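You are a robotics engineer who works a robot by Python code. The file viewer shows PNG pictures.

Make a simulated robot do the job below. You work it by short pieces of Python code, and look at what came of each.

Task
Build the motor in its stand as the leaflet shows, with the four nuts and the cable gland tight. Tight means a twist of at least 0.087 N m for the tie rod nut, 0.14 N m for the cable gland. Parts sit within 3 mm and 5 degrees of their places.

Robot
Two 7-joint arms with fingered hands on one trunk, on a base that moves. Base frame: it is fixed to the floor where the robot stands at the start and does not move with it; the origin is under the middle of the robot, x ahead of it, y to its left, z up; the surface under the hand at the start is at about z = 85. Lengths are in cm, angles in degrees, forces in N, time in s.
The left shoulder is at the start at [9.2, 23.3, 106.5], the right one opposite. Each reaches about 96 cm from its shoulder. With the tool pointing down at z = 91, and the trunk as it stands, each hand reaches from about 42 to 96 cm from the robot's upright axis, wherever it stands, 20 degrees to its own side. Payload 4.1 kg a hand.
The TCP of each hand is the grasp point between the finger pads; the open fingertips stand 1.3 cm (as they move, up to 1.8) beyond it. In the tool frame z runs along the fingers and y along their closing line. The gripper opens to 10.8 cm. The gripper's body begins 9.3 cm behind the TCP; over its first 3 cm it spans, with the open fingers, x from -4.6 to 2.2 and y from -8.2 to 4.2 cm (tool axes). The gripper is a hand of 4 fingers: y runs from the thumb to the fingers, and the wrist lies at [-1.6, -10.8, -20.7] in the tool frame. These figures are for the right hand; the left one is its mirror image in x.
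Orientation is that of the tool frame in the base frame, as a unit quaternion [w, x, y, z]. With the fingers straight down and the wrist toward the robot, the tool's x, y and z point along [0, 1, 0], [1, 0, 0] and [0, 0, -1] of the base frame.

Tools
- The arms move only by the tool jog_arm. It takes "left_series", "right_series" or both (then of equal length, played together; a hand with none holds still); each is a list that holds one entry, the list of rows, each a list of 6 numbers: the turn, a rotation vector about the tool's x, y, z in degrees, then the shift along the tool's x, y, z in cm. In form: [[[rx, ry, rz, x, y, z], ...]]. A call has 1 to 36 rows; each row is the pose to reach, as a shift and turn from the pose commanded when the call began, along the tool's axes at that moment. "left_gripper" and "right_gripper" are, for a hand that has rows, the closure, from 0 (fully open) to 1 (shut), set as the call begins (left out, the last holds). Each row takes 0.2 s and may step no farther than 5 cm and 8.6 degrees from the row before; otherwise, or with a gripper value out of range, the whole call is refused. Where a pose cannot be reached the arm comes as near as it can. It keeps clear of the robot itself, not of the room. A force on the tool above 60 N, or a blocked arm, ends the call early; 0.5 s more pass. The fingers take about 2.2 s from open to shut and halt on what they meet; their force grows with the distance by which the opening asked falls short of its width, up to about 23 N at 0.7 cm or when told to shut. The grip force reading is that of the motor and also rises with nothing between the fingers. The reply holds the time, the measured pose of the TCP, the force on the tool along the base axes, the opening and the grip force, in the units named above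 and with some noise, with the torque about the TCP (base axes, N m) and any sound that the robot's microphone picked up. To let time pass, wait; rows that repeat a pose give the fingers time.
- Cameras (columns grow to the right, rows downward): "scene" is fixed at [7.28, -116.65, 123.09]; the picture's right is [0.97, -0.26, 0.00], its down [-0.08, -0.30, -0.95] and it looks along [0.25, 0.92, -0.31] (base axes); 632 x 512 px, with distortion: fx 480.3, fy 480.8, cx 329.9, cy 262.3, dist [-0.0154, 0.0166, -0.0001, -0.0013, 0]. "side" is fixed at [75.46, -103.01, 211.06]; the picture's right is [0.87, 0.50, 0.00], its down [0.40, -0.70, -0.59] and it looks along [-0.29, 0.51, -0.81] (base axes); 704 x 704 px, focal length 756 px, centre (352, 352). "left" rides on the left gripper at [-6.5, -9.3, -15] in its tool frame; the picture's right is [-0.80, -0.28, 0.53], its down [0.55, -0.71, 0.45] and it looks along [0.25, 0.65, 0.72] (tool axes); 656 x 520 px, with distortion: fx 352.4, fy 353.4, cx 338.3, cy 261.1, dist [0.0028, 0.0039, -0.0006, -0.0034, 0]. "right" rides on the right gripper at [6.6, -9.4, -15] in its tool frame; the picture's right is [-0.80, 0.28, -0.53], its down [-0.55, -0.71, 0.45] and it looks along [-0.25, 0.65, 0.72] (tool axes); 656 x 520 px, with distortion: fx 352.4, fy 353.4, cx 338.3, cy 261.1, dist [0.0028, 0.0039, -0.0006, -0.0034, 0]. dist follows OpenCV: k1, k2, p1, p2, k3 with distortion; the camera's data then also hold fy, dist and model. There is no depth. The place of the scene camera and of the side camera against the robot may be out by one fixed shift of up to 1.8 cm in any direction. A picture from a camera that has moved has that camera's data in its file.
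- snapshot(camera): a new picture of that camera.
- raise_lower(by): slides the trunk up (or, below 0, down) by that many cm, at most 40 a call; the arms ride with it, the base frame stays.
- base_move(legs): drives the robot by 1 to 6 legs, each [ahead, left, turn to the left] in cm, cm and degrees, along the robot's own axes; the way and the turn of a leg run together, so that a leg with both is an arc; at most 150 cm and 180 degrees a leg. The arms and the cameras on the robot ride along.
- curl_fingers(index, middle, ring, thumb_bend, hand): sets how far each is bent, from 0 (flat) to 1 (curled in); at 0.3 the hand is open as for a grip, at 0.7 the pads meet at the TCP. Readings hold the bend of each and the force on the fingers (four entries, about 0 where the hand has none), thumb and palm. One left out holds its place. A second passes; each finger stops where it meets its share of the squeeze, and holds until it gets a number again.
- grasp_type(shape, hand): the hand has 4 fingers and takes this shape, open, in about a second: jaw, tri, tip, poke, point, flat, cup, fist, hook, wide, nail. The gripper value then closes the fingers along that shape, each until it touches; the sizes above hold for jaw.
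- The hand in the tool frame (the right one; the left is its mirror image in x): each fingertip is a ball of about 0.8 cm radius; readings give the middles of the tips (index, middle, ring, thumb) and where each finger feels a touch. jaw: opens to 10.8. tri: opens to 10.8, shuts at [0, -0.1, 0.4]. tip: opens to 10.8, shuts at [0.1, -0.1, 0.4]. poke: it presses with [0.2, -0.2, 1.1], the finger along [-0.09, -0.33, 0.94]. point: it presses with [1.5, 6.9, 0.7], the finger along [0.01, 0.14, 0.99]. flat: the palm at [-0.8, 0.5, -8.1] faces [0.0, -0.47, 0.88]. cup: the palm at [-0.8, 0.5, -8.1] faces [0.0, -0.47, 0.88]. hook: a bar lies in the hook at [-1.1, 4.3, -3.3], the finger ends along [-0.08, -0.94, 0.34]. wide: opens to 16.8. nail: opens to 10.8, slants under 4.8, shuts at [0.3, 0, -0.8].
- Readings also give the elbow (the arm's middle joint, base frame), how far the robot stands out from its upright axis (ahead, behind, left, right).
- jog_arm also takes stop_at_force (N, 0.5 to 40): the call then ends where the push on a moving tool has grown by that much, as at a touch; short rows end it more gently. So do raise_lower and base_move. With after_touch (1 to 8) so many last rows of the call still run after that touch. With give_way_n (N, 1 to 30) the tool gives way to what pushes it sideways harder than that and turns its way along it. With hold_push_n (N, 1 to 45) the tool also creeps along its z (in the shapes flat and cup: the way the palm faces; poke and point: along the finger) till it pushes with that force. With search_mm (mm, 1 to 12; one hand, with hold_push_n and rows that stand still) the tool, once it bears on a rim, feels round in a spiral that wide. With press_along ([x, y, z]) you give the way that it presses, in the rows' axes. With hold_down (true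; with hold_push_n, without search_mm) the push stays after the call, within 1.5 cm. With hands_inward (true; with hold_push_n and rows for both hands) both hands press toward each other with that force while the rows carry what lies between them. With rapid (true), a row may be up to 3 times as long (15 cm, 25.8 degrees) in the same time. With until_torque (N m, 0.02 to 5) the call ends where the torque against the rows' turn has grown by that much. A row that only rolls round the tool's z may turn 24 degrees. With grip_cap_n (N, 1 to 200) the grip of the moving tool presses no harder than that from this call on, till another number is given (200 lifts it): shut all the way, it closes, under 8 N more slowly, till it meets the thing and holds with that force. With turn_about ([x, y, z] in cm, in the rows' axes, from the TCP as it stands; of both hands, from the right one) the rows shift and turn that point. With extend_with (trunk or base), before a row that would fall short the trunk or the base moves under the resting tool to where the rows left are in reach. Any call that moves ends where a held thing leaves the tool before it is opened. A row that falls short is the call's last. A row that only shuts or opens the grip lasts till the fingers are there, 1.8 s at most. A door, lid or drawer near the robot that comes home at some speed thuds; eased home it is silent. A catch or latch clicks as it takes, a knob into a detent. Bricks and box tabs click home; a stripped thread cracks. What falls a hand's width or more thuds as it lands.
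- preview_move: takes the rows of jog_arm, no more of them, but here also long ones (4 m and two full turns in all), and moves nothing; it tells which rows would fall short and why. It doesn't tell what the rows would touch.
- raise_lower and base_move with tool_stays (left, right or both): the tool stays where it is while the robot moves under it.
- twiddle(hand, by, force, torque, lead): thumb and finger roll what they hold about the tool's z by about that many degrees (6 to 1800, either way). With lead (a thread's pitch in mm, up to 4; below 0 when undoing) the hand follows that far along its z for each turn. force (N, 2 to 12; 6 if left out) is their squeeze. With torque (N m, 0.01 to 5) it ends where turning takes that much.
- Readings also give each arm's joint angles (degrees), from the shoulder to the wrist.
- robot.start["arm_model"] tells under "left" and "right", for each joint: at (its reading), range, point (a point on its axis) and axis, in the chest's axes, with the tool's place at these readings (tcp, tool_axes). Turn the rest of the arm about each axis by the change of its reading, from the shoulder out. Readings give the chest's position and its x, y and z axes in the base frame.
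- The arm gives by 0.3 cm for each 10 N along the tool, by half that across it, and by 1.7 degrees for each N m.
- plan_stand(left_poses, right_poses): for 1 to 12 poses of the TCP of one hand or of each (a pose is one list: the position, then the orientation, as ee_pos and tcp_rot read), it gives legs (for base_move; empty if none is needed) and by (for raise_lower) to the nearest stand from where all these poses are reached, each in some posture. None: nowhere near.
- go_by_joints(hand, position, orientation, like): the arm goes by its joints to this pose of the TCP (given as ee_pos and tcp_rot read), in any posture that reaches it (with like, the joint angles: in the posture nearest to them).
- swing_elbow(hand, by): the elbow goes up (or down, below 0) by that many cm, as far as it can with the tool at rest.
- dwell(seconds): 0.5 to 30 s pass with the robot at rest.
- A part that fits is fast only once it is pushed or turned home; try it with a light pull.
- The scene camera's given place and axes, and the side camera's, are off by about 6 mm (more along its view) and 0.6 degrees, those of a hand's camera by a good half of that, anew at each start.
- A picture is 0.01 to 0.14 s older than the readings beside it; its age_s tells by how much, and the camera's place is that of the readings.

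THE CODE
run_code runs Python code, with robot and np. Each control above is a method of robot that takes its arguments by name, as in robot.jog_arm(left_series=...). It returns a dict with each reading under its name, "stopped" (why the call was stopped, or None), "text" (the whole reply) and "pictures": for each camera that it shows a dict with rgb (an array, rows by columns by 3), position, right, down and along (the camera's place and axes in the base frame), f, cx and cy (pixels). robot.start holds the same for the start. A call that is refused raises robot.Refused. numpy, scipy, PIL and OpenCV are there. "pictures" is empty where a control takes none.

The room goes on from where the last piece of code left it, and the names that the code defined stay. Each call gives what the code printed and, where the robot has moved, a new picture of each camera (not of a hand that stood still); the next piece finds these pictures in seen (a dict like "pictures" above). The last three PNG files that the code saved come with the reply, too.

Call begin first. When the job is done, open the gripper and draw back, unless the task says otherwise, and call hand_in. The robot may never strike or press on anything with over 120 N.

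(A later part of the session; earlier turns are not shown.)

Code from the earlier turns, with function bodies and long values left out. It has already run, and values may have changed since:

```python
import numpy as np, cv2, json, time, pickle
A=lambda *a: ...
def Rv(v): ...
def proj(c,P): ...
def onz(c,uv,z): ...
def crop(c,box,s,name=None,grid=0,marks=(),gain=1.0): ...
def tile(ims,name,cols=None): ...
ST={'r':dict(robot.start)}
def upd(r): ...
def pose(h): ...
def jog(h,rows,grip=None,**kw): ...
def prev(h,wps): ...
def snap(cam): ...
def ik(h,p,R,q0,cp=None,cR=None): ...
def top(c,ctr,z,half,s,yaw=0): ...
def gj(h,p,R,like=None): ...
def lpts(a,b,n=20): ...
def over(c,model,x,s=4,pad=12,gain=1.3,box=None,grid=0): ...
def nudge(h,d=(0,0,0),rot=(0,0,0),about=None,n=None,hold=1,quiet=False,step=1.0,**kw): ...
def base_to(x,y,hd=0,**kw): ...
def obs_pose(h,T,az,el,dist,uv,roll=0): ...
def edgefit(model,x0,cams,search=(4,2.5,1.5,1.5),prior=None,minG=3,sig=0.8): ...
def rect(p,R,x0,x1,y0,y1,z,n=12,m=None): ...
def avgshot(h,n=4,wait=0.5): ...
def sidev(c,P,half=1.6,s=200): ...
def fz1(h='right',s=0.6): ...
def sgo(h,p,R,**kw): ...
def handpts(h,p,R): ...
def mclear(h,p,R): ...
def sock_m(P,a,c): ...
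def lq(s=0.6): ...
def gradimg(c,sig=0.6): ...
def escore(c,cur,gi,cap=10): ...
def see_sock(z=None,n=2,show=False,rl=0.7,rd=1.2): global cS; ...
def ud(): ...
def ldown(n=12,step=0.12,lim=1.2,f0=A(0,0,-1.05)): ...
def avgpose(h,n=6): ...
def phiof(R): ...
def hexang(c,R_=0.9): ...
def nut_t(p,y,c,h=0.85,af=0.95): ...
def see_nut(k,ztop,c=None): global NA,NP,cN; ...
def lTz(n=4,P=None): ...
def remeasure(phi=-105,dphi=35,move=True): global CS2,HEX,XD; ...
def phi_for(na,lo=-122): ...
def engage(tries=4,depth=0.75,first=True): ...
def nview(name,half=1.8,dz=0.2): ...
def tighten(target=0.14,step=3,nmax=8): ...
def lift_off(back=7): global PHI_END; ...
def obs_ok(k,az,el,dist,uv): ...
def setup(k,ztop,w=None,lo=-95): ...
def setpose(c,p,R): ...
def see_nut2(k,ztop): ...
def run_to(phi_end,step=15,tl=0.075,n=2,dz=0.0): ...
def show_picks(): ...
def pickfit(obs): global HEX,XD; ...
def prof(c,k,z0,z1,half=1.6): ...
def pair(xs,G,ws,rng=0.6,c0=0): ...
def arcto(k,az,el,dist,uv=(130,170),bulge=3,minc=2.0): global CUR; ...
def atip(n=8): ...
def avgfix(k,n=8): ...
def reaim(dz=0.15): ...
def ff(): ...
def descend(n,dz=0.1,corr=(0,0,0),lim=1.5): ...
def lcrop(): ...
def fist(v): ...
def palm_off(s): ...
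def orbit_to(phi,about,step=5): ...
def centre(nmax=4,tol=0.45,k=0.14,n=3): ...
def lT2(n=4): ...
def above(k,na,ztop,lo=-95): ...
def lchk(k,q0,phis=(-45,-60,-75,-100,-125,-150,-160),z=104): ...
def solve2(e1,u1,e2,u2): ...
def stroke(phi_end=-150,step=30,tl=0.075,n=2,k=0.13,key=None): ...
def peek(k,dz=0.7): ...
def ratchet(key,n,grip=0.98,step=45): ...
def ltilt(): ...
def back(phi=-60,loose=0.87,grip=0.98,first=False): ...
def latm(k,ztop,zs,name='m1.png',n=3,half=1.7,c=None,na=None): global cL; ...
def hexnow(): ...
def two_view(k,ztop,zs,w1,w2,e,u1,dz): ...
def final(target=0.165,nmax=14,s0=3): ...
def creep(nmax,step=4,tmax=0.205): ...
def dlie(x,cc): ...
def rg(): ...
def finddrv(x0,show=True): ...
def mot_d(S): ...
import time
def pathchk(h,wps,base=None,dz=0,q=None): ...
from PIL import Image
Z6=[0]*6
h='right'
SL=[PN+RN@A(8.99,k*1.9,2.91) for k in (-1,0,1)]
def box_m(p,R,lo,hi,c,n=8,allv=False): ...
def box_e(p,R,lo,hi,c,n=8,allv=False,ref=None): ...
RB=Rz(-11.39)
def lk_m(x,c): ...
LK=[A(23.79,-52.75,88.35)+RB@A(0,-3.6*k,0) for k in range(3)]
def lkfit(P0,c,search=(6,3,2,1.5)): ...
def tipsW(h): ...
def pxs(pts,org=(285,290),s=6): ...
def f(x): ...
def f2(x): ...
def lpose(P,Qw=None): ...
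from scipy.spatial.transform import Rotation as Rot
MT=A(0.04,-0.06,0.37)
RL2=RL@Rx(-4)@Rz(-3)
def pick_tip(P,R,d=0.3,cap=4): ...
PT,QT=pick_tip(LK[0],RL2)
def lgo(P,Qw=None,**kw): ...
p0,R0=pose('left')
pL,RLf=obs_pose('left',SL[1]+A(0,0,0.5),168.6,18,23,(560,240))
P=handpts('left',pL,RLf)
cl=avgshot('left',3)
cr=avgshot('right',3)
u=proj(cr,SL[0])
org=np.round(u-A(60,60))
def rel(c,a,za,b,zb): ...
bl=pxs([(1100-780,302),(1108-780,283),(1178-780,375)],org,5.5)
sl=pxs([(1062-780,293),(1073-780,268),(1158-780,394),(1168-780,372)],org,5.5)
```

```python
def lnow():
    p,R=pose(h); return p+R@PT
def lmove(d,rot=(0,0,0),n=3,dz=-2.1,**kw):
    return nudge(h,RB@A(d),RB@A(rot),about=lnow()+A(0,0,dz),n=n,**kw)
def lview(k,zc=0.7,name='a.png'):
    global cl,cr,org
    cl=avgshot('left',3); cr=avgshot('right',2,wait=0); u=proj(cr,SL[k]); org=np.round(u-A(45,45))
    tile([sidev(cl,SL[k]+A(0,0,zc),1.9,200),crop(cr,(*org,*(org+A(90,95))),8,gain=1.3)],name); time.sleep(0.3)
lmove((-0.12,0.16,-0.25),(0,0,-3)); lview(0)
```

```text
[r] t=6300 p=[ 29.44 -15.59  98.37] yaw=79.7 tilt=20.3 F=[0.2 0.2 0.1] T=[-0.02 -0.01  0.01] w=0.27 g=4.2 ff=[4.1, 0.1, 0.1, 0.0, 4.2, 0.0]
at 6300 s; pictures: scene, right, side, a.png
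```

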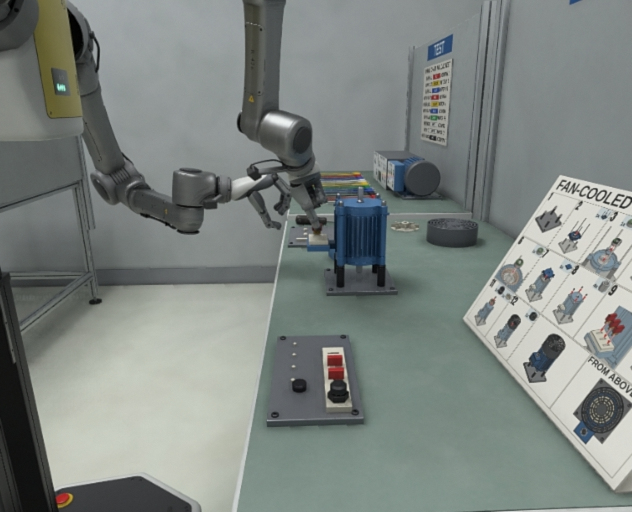

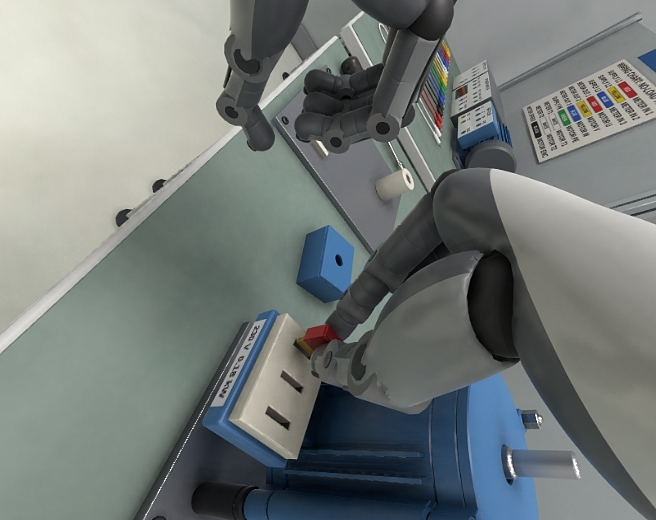

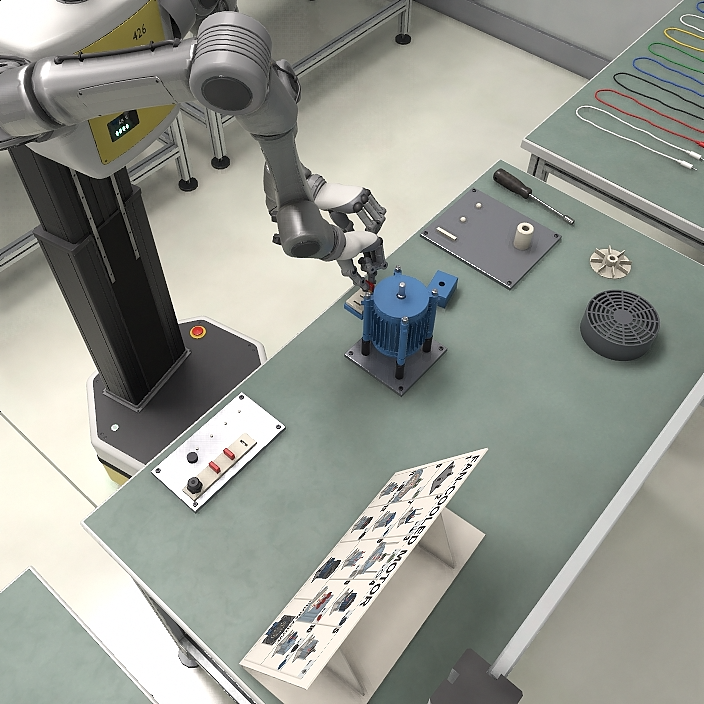

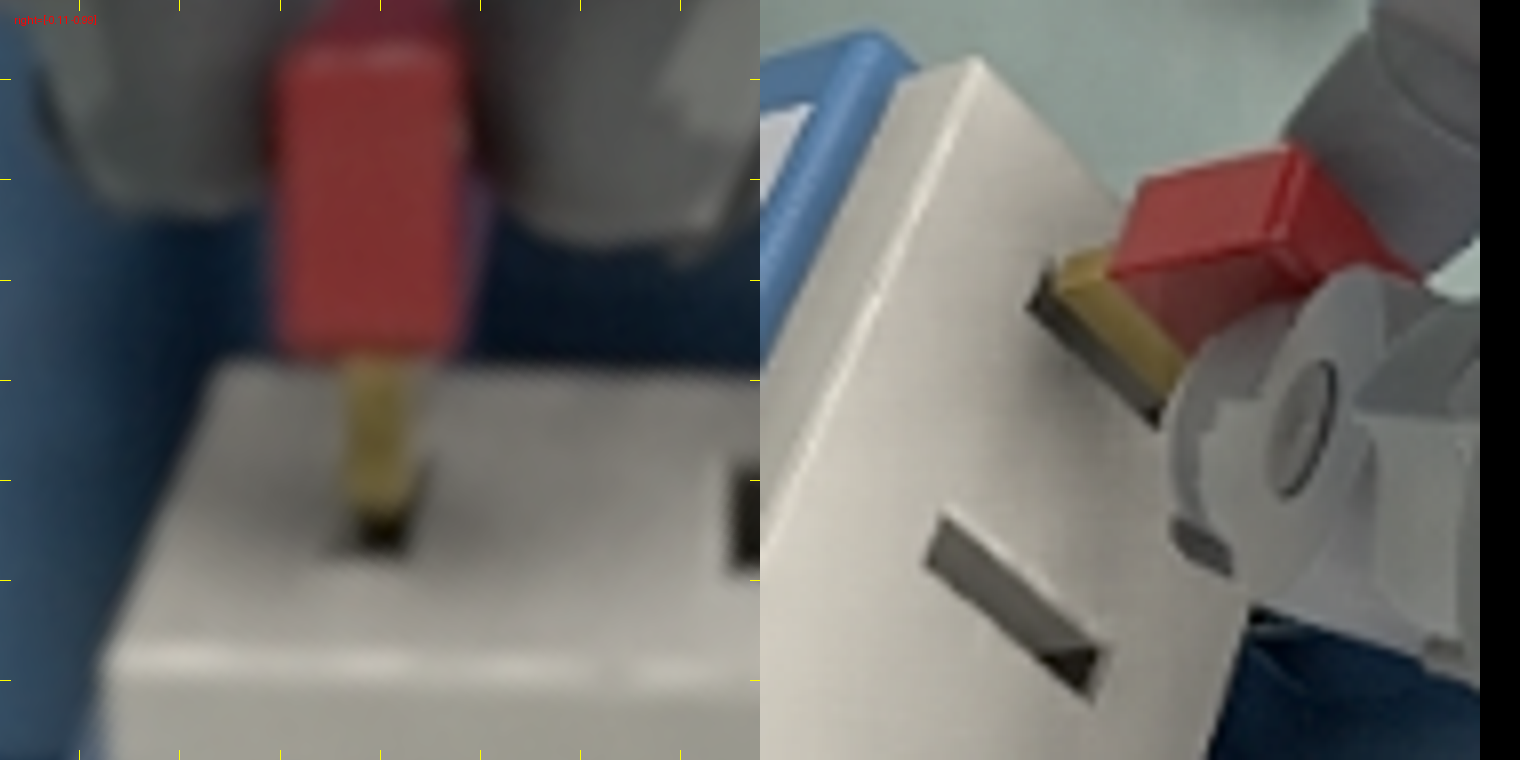

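```python
def fm(h,s=1.0):
    r=upd(robot.dwell(seconds=s)); return A(r[h+'_wrist_force'])
f0=fm(h,1.5); print(f0)
for k in range(3):
    nudge(h,(0,0,-0.15),n=2,quiet=True); print(lnow()[2].round(2),((fm(h)-f0)@RB).round(1),ST['r']['right_finger forces'])
lview(0)
```

```text
[0.  0.5 0.6]
97.92 [ 0.  -0.2 -1.5] [4.2, 0.1, 0.0, 0.0, 4.1, 0.0]
97.73 [ 0.2 -1.2 -1.1] [2.3, 0.0, 0.0, 0.0, 2.4, 0.0]
97.68 [ 0.2 -0.3  1.4] [0.0, 0.0, 0.1, 0.0, 0.0, 0.1]
at 6312 s; pictures: scene, right, side, a.png
```

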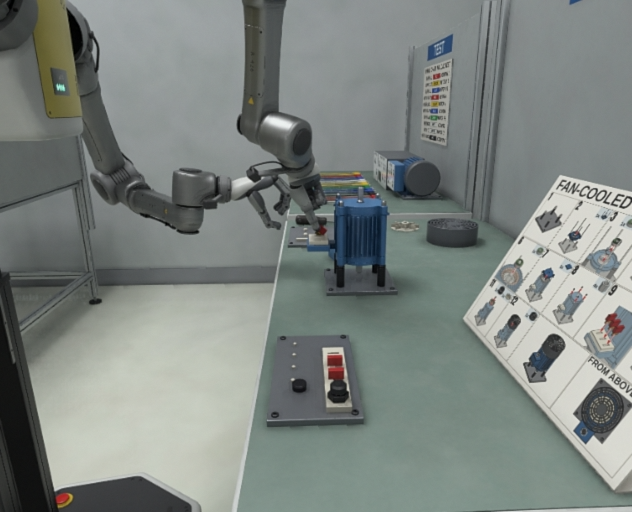

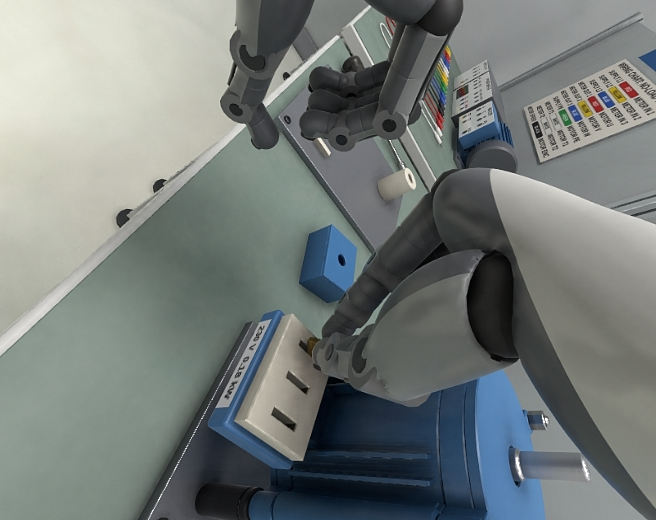

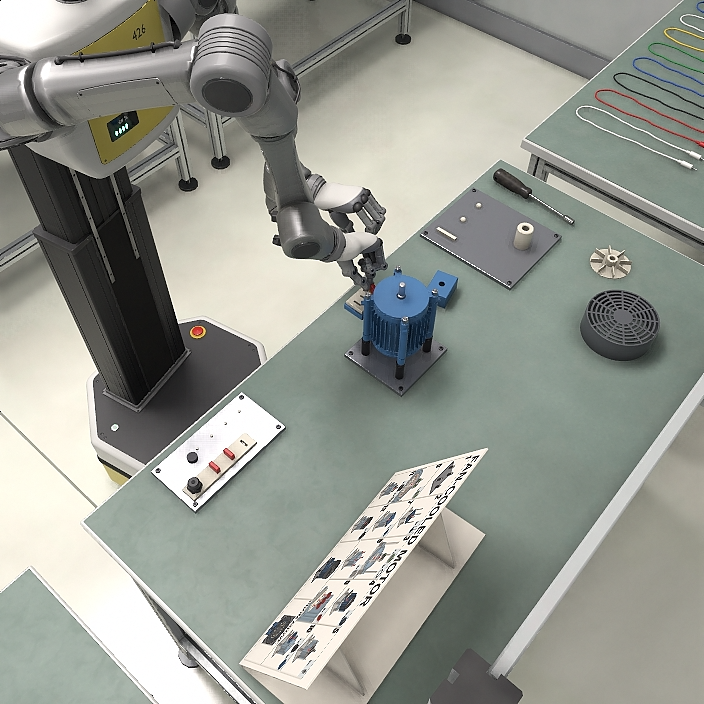

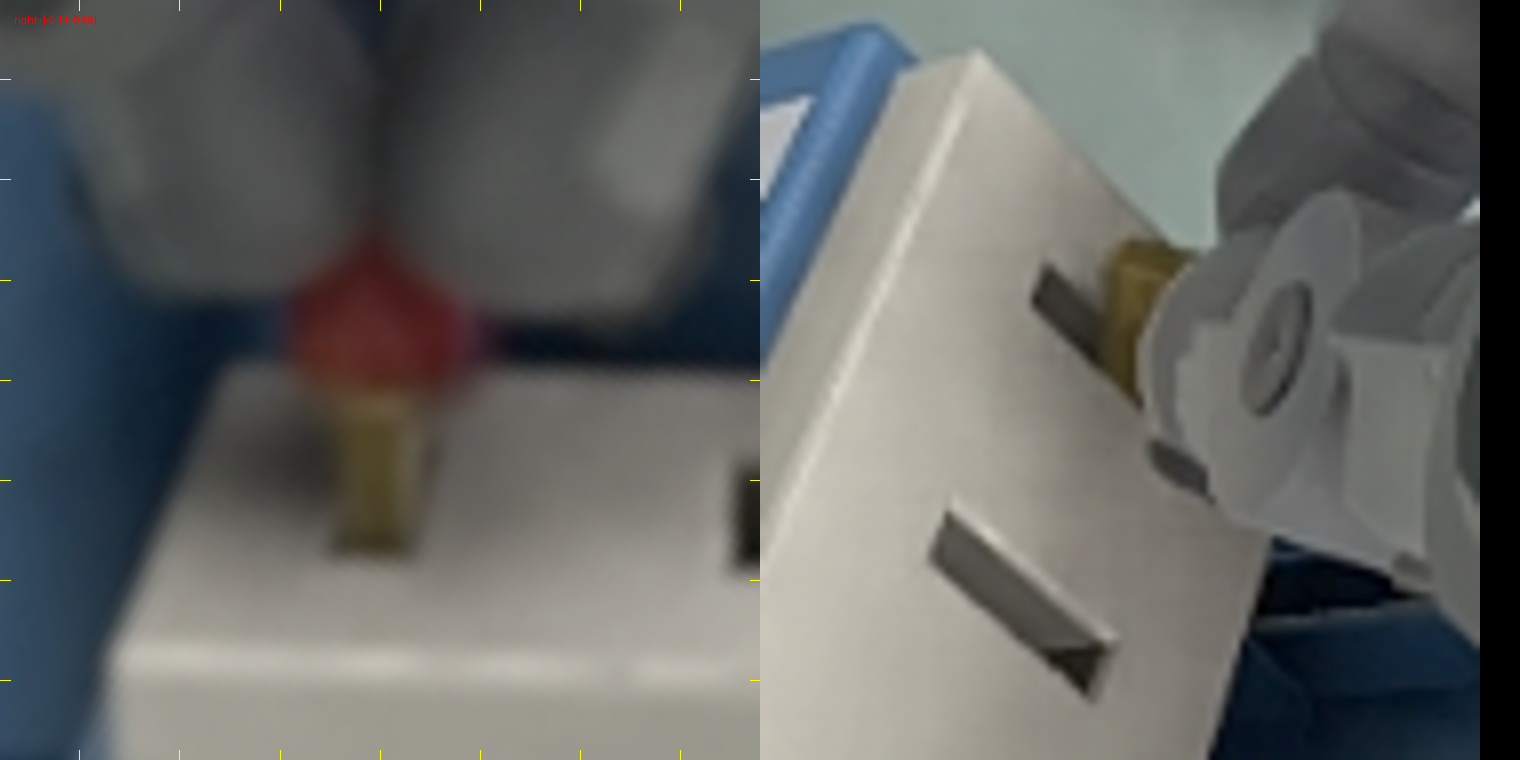

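```python
def avgcam(n,k=4):
    c=dict(snap(n)); a=c['rgb'].astype(float)
    for i in range(k-1): a+=snap(n)['rgb']
    c['rgb']=(a/k).round().astype(np.uint8); return c
cs=avgcam('scene',6); sd=avgcam('side',6)
tile([crop(cs,(300,210,345,255),16,grid=10,gain=1.3),crop(sd,(345,270,390,315),16,grid=10,gain=1.3)],'a.png'); time.sleep(0.3)
print(((tipsW(h)[[0,3]]-SL[0])@RB).round(2),ST['r'].get('right_touch'))
```

```text
[[-0.32  0.93  1.78]
 [-0.33 -0.69  1.79]] [[0.0, 0.4, 0.43], None, None, [0.12, -0.41, 0.3]]
at 6315 s; pictures: a.png
```

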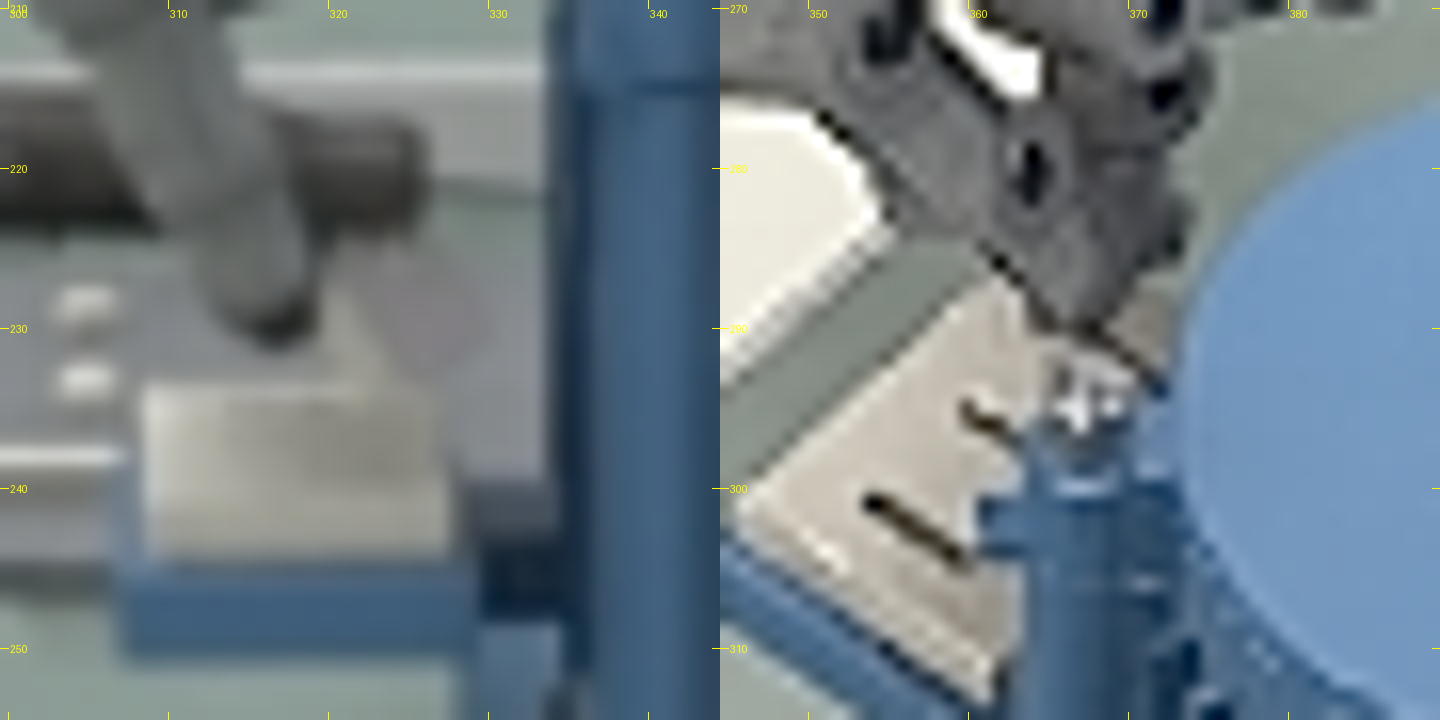

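```python
r=upd(robot.dwell(seconds=1.5)); print(r['text'][-300:]); print(ST['r'].get('heard'))
cs=avgcam('scene',3); sd=avgcam('side',3); cl=avgshot('left',2); cr=avgshot('right',2)
tile([crop(cs,(270,190,430,330),4,gain=1.2),crop(sd,(310,260,470,400),4,gain=1.2),Image.fromarray(cl['rgb']),Image.fromarray(cr['rgb'])],'a.png',2); time.sleep(0.3)
```

```text
-31.97, 150.74]
trunk travel left (down, up): [-87.5, 6.5]
robot x, y, heading: [-27.49, -22.01, 0.0]
stands out: [60.5, 28.9, 52.1, 31.4]
chest position: [-27.21, -21.9, 136.69]
chest axes: [[1.0, -0.0019, -0.0032], [0.0019, 1.0, -0.0013], [0.0032, 0.0013, 1.0]]
stops so far: 1, the hardest at 96 N
thud
at 6318 s; pictures: scene, side, a.png
```

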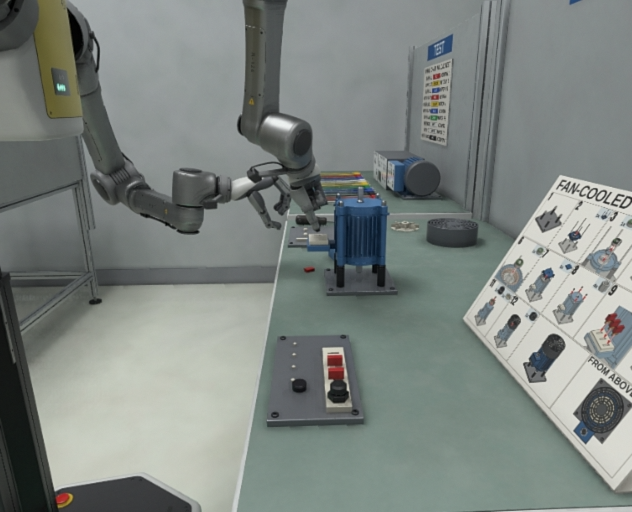

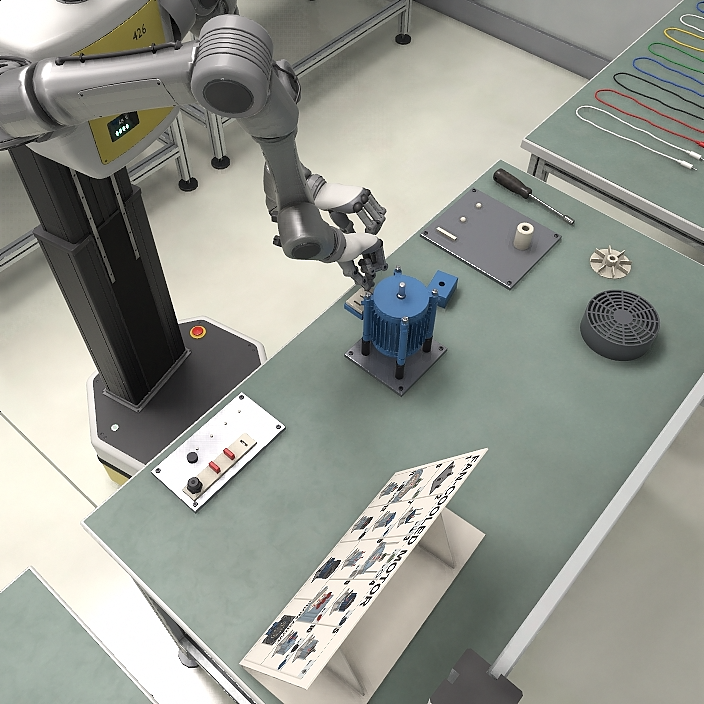

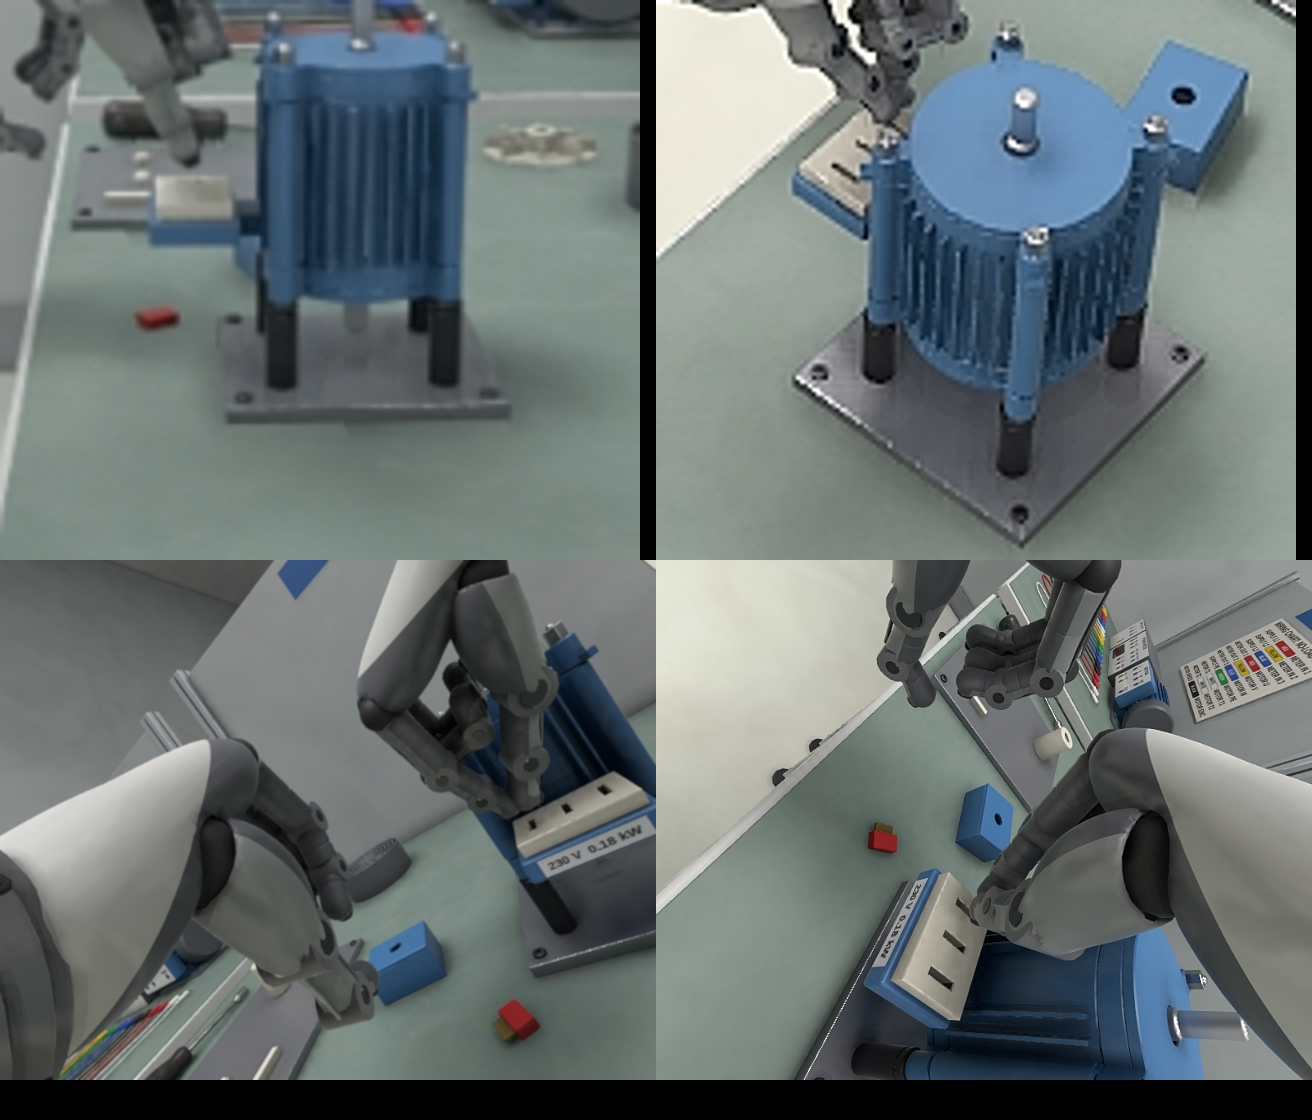

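```python
print(ST['r']['right_joint angles'], ST['r']['right_elbow'])
print([ (j['range']) for j in robot.start['arm_model']['right']['joints']] if 'joints' in robot.start['arm_model']['right'] else robot.start['arm_model']['right'].keys())
a=onz(cr,(226,281),85.8); b=onz(cl,(518,456),85.8); print(a,b)
tile([top(cr,a,85.9,3,100),top(cl,a,85.9,3,100)],'a.png'); time.sleep(0.3)
for q0 in ([45,15,-71,101,18,-62,5],[95,14,-129,98,1,-33,89]):
    for P in (SL[0],SL[2],LK[1]):
        q,e=ik(h,P+A(0,0,2),RL2,A(q0)); print(q.round(),round(e,1))
```

```text
[116.0, 6.1, -140.1, 107.2, 163.5, 34.0, -49.2] [15.79, -31.97, 150.74]
dict_keys(['at', 'range', 'point', 'axis', 'slides', 'tcp', 'tool_axes'])
[28.96 -8.83 85.8 ] [28.99 -8.83 85.8 ]
[ 45.  29. -67. 109.  35. -54.  -3.] 0
[ 44.  34. -66. 114.  35. -53.  -4.] 0
[  58.   79. -108.  115.   75.    2.  -42.] 0
[  90.   31. -125.  100.  -12.  -19.   88.] 0
[  89.   36. -126.  104.  -16.  -19.   88.] 0
[ 26.  76. -68.  95. -44.  22.  64.] 0
at 6318 s; pictures: a.png
```

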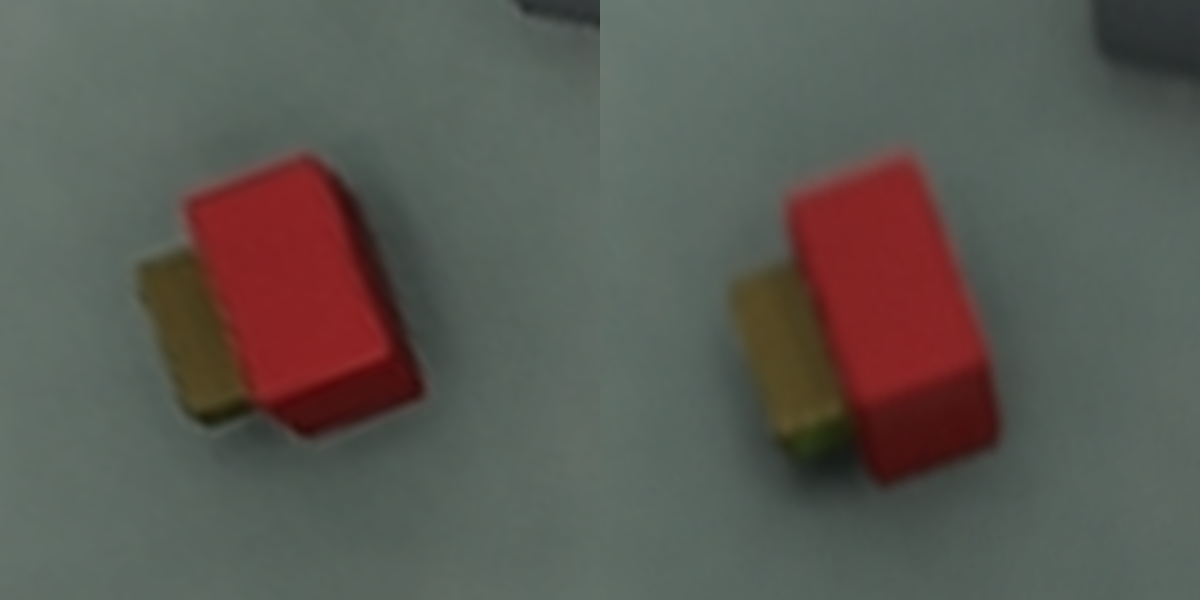

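```python
LF=A(29.2,-8.7,85.9)
jog(h,[Z6]*3,grip=0.83)
nudge(h,(-1.5,0,3),step=1,quiet=True); sgo('left',pL+A(-3,6,2),RLf,step=2,quiet=True)
sgo(h,(24,-36,104),RL2,step=2.5,quiet=True)
base_to(-27.5,-29,0)
gj(h,(22,-50,103),RL2,like=[15,50,-50,115,35,-45,-25])
for P in (SL[0],SL[2],LK[1]):
    q,e=ik(h,P+A(0,0,2),RL2,A(ST['r']['right_joint angles'])); print(q.round(),round(e,1))
sgo(h,LK[1]+A(0,0,2.3)-RL2@MT,RL2,step=1.5,astep=5); print(ST['r']['right_joint angles'])
c=avgshot(h,3); x,inf=lkfit(LK[1],c); print(x,inf,LK[1]); print(lkfit(LK[2],c),LK[2])
```

```text
base [-27.51, -28.91, -0.2] None 
[r] t=6330 p=[ 22.05 -50.03 103.05] yaw=82.9 tilt=20.2 F=[-0.5  0.3  0.1] T=[-0.01  0.   -0.01] w=1.75 g=0.0 ff=[0.0, 0.0, 0.1, 0.0, 0.0, 0.1]  
  q [22.3, 67.7, -43.3, 136.2, 57.2, -46.8, -23.1] elbow [-7.67, -86.63, 123.31]
[ 43.  15. -61. 101.  31. -61.  -8.] 0
[ 41.  20. -60. 107.  32. -61.  -9.] 0
[ 17.  66. -50. 119.  64. -32. -43.] 0
[r] t=6333 p=[ 23.05 -56.15  90.93] yaw=82.8 tilt=20.5 F=[ 0.1  0.2 -0.1] T=[0.01 0.05 0.  ] w=1.75 g=0.0 ff=[0.0, 0.1, 0.0, 0.1, 0.1, 0.0]  
[17.0, 66.7, -49.6, 120.2, 63.1, -32.4, -42.3]
[ 23.09 -56.28  88.34] used 48/48 med 0.13px in 0.96 [ 23.08 -56.28  88.35]
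(array([ 22.37, -59.82,  88.35]), 'used 48/48 med 0.13px in 1.00') [ 22.37 -59.81  88.35]
at 6333 s; pictures: scene, right, left, side
```

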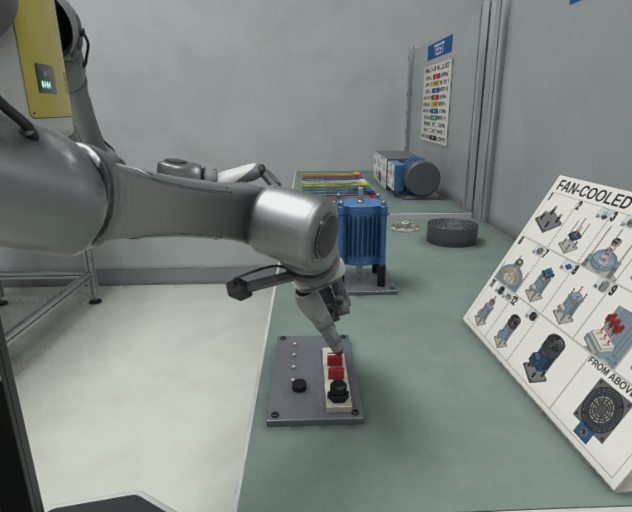

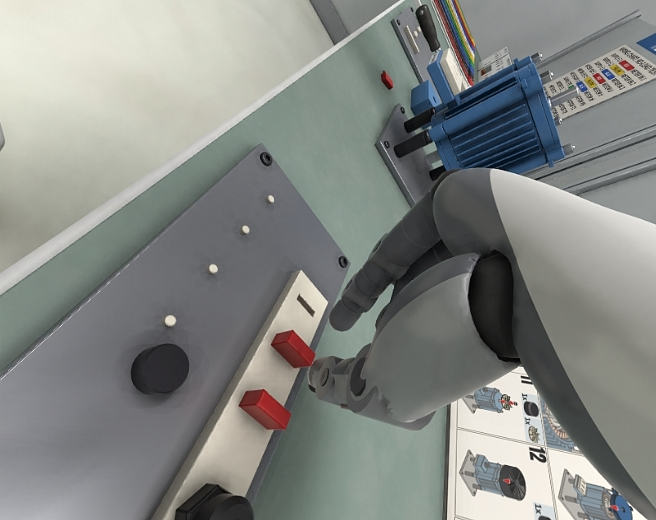

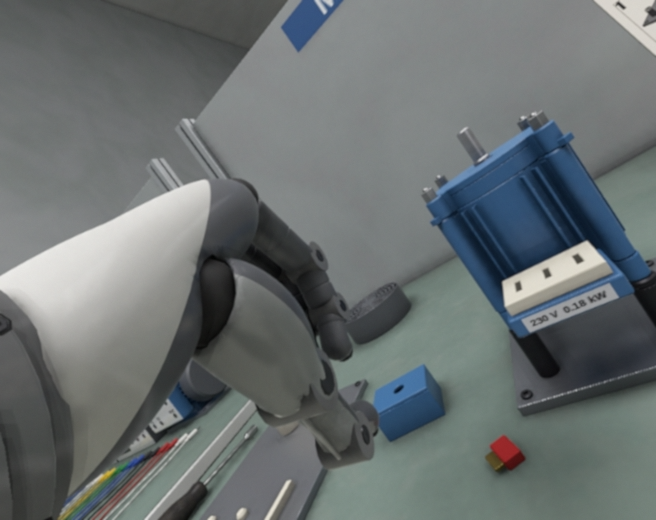

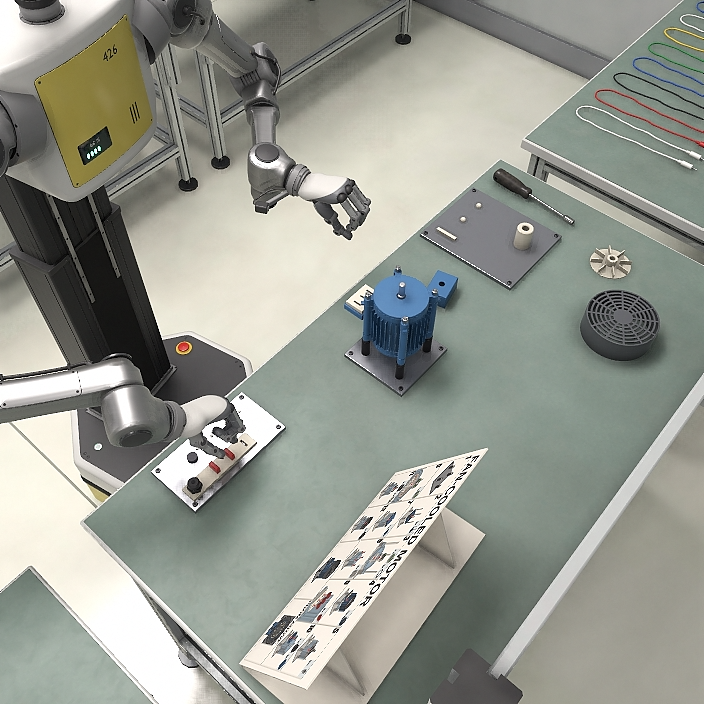

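```python
PT,QT=pick_tip(LK[1],RL2,d=0.36)
nudge(h,(0,0,1.5),step=0.25); c=avgshot(h,2); im0=crop(c,(280,305,360,380),6,gain=1.4)
lgo(A(23.5,-54,94),step=1.2,quiet=True); lgo(A(24,-35,100.5),step=2,quiet=True); print(ST['r']['right_joint angles'])
lgo(SL[0]+A(-3,0.5,4.5),step=2); print(ST['r']['right_joint angles'])
lgo(SL[0]+A(-0.6,0.2,3.4),step=0.6,quiet=True)
sgo('left',pL,RLf,step=1.5,quiet=True)
lgo(SL[0]+A(0,0,2.75),step=0.3); print(ST['r']['right_joint angles'])
lview(0,1.0); c=cr; im1=crop(c,(280,305,360,380),6,gain=1.4); tile([im0,im1],'b.png'); time.sleep(0.3)
```

```text
[[-0.32  1.57 -0.33]
 [ 0.02 -1.71 -0.36]]
[r] t=6337 p=[ 22.78 -56.3   88.39] yaw=82.4 tilt=20.5 F=[-0.2  0.4  0.9] T=[ 0.   -0.01  0.01] w=0.02 g=3.8 ff=[5.2, 0.0, 0.0, 0.0, 4.9, 0.0]  
[[-0.28  0.93 -0.42]
 [-0.23 -1.08 -0.4 ]] [[0.11, 0.58, 0.47], None, None, [0.15, -0.34, 0.41]]
[r] t=6339 p=[ 22.76 -56.28  89.83] yaw=82.4 tilt=20.7 F=[ 0.4  0.  -0.2] T=[ 0.01  0.02 -0.02] w=0.04 g=3.9 ff=[4.9, 0.1, 0.1, 0.0, 4.9, 0.0]  
[29.8, 41.8, -52.7, 130.0, 37.6, -62.8, -11.7]
[r] t=6347 p=[ 26.55 -15.19 100.23] yaw=82.5 tilt=20.3 F=[-0.2  1.1 -0.8] T=[-0.03  0.    0.  ] w=0.02 g=4.4 ff=[4.8, 0.0, 0.0, 0.1, 4.7, 0.0]  
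[41.6, 14.1, -60.8, 108.7, 27.3, -68.6, -4.7]
[r] t=6352 p=[ 29.46 -15.83  98.52] yaw=82.3 tilt=20.3 F=[-0.1 -1.2  0.1] T=[ 0.   -0.03  0.01] w=0.0 g=3.9 ff=[4.7, 0.0, 0.0, 0.0, 4.7, 0.0]  
[42.3, 14.7, -60.0, 103.3, 29.8, -63.6, -8.0]
at 6352 s; pictures: scene, right, left, side, a.png, b.png
```

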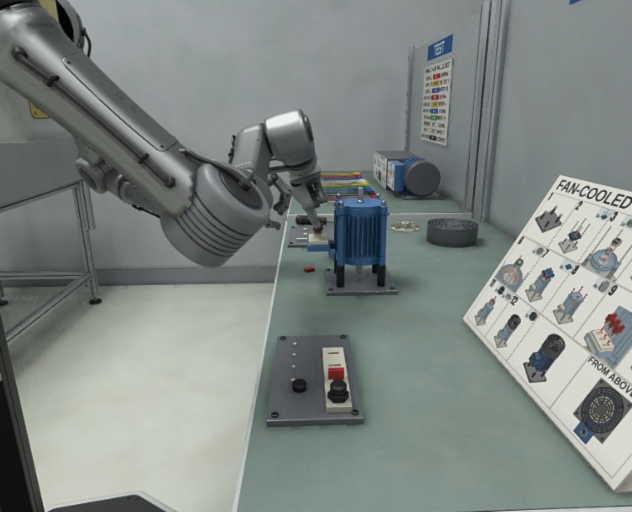

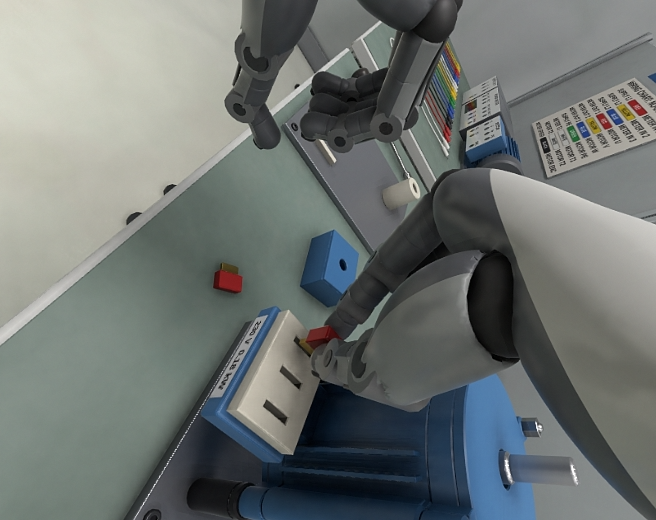

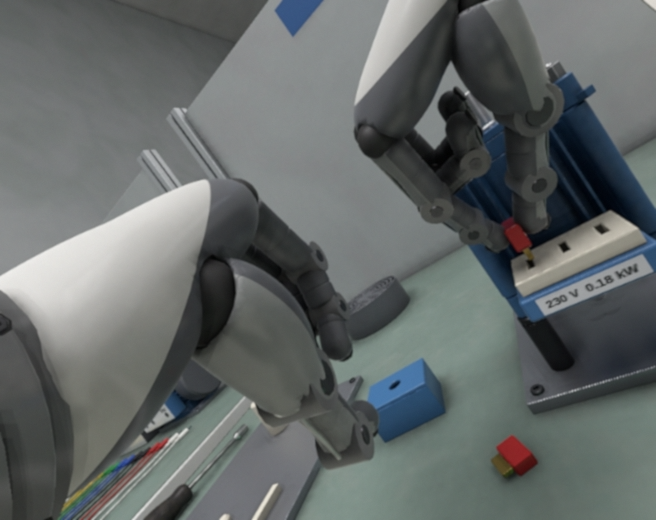

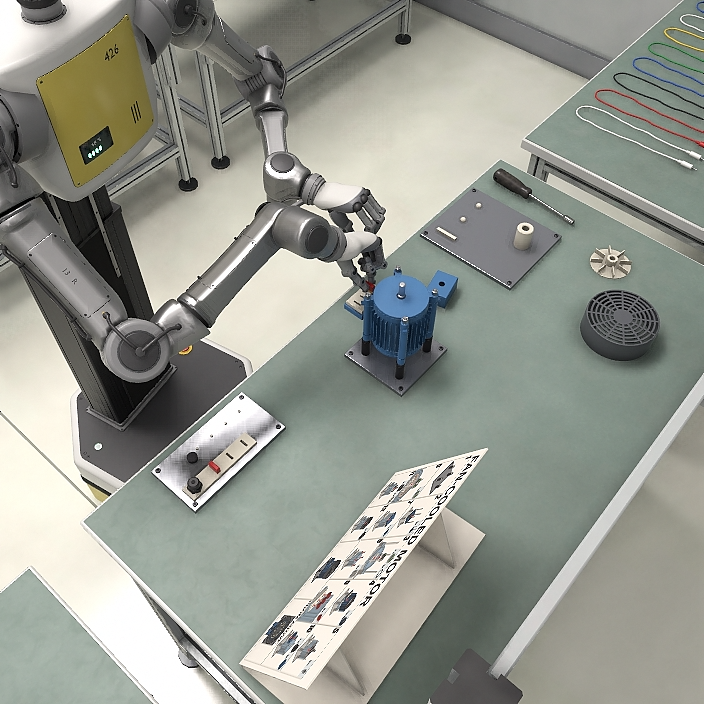

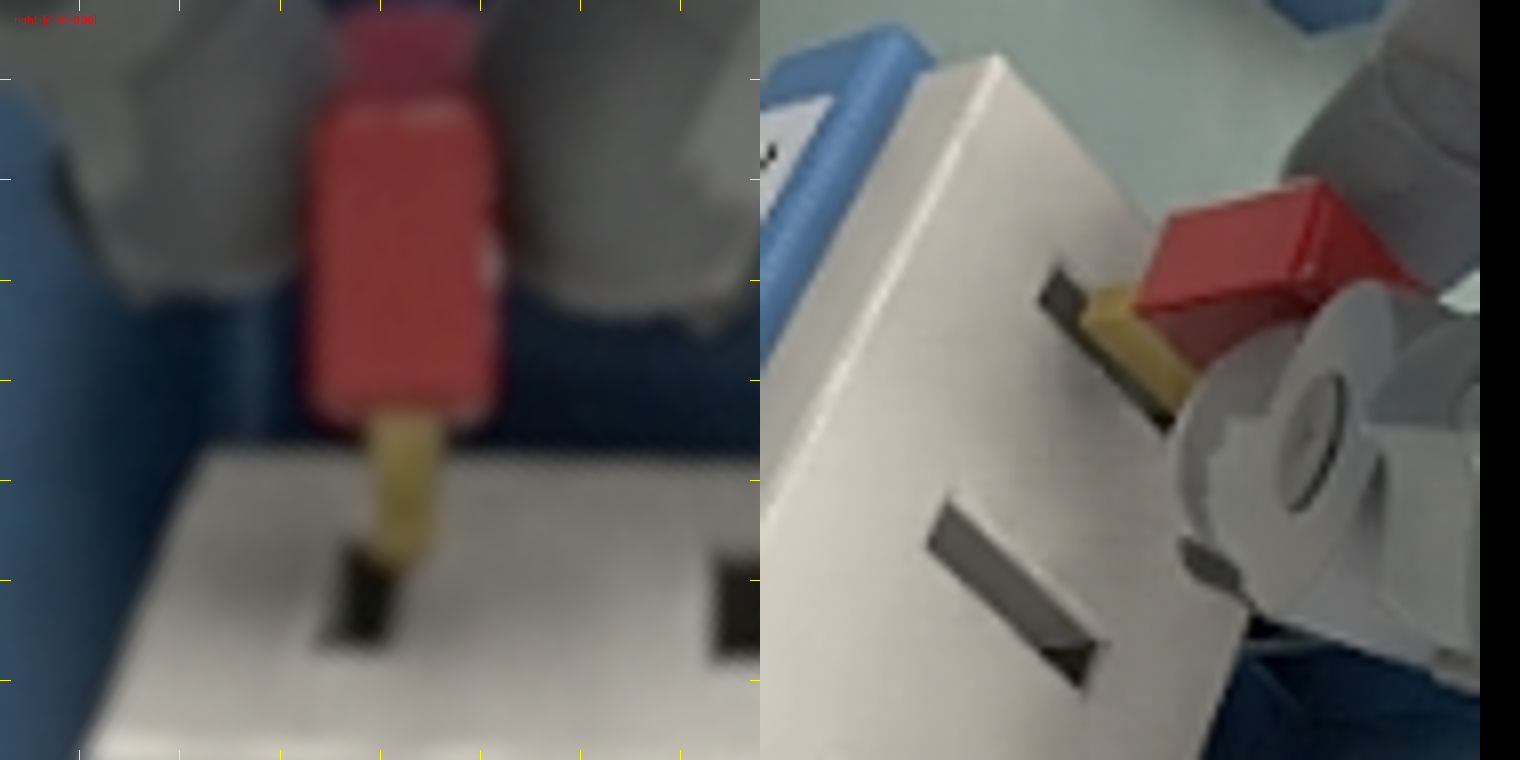

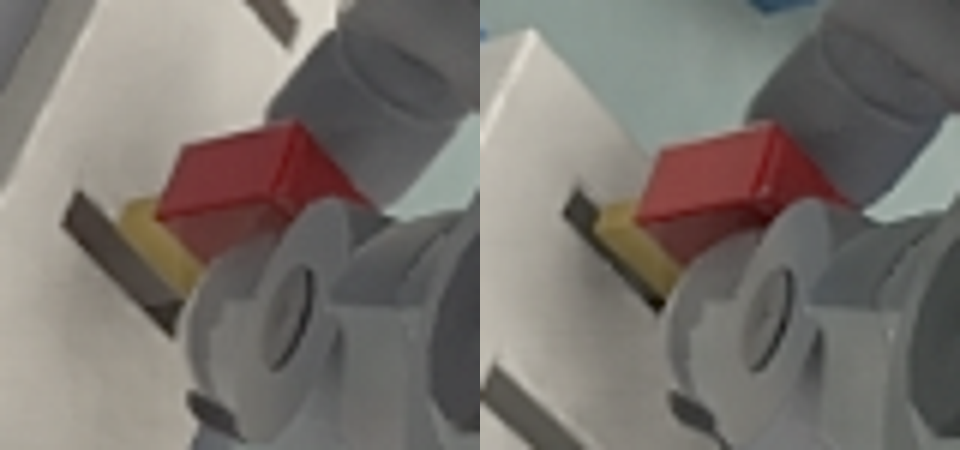

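```python
def slots_m(x,c,ks=(0,1,2),outline=True):
    o=[]; d=RB@A(x[:3])
    for k in ks: o+=rect(SL[k]+d,RB,-0.835,0.835,-0.172,0.172,0,8,2)
    if outline:
        Rr=rect(SL[1]+d,RB,-2.04,2.04,-2.95,2.95,0,10,16); o+=[Rr[0],Rr[2],Rr[3]]
    return o
def bfix(c,ks):
    x,inf=edgefit(lambda x,c:slots_m(x,c,ks),A(0,0,0),[c],search=(4,3,2,1.5),prior=[.3,.3,.1]); c=dict(c); c['position']=c['position']-RB@x; return c,x,inf
def link_m(x,c):
    P=x[:3]; Q=RB@Rv(x[3:6]); W=lambda *a:P+Q@A(a); a,b,hh=1.1,0.4,1.3; o=[]
    o+=[lpts(W(-a,b,-.1),W(-a,b,-hh+.1),8),lpts(W(-a,-b+.05,-hh),W(-a,b-.05,-hh),4)]
    o+=[lpts(W(-.8,.15,-hh-.15),W(-.8,.15,-hh-.6),4)]
    if c['hand']=='left':
        o+=[lpts(W(-a,-b,-.1),W(-a,-b,-hh+.1),8),lpts(W(-.8,-.15,-hh-.15),W(-.8,-.15,-hh-.6),4)]
    else:
        o+=[lpts(W(-a+.05,b,0),W(.1,b,0),8),lpts(W(-a+.05,-b,-hh),W(-.2,-b,-hh),6),lpts(W(-a,-b,-.2),W(-a,-b,-hh+.1),6),lpts(W(-.7,-.15,-hh-BL),W(.3,-.15,-hh-BL),6),lpts(W(-.8,-.1,-hh-BL),W(-.8,.1,-hh-BL),2)]
    return o
BL=0.78
def linkfit(k,ks,x0=None):
    c1,x1,i1=bfix(cl,ks); c2,x2,i2=bfix(cr,ks); print('board L',x1.round(2),i1,'| R',x2.round(2),i2)
    p,R=pose(h); x0=np.r_[p+R@PT-RB@x2,np.degrees(Rot.from_matrix(RB.T@R@QT).as_rotvec())] if x0 is None else x0
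    x,inf=edgefit(link_m,x0,[c1,c2],search=(5,3,2,1.5,1.2),prior=[1,1,1,8,8,8]); Q=RB@Rv(x[3:])
    tipc=(x[:3]+Q@A(0,0,-1.3-BL)-SL[k])@RB; print('blade tip centre',tipc.round(2),'rot',x[3:].round(1),inf)
    mm=lambda x,c:link_m(x,c)+slots_m(A(0,0,0),c,(k,),False)
    tile([over(c1,mm,x,12,pad=6),over(c2,mm,x,12,pad=6)],'b.png'); time.sleep(0.3)
    return x,tipc
x,tp=linkfit(0,(0,1,2))
```

```text
board L [-0.39  0.08 -0.02] used 89/96 med 0.27px in 0.80 | R [-0.04  0.01 -0.02] used 92/96 med 0.20px in 0.85
blade tip centre [0.1  0.06 0.65] rot [10.8 -4.3  3.7] used 51/72 med 0.33px in 0.80
at 6352 s; pictures: b.png
```

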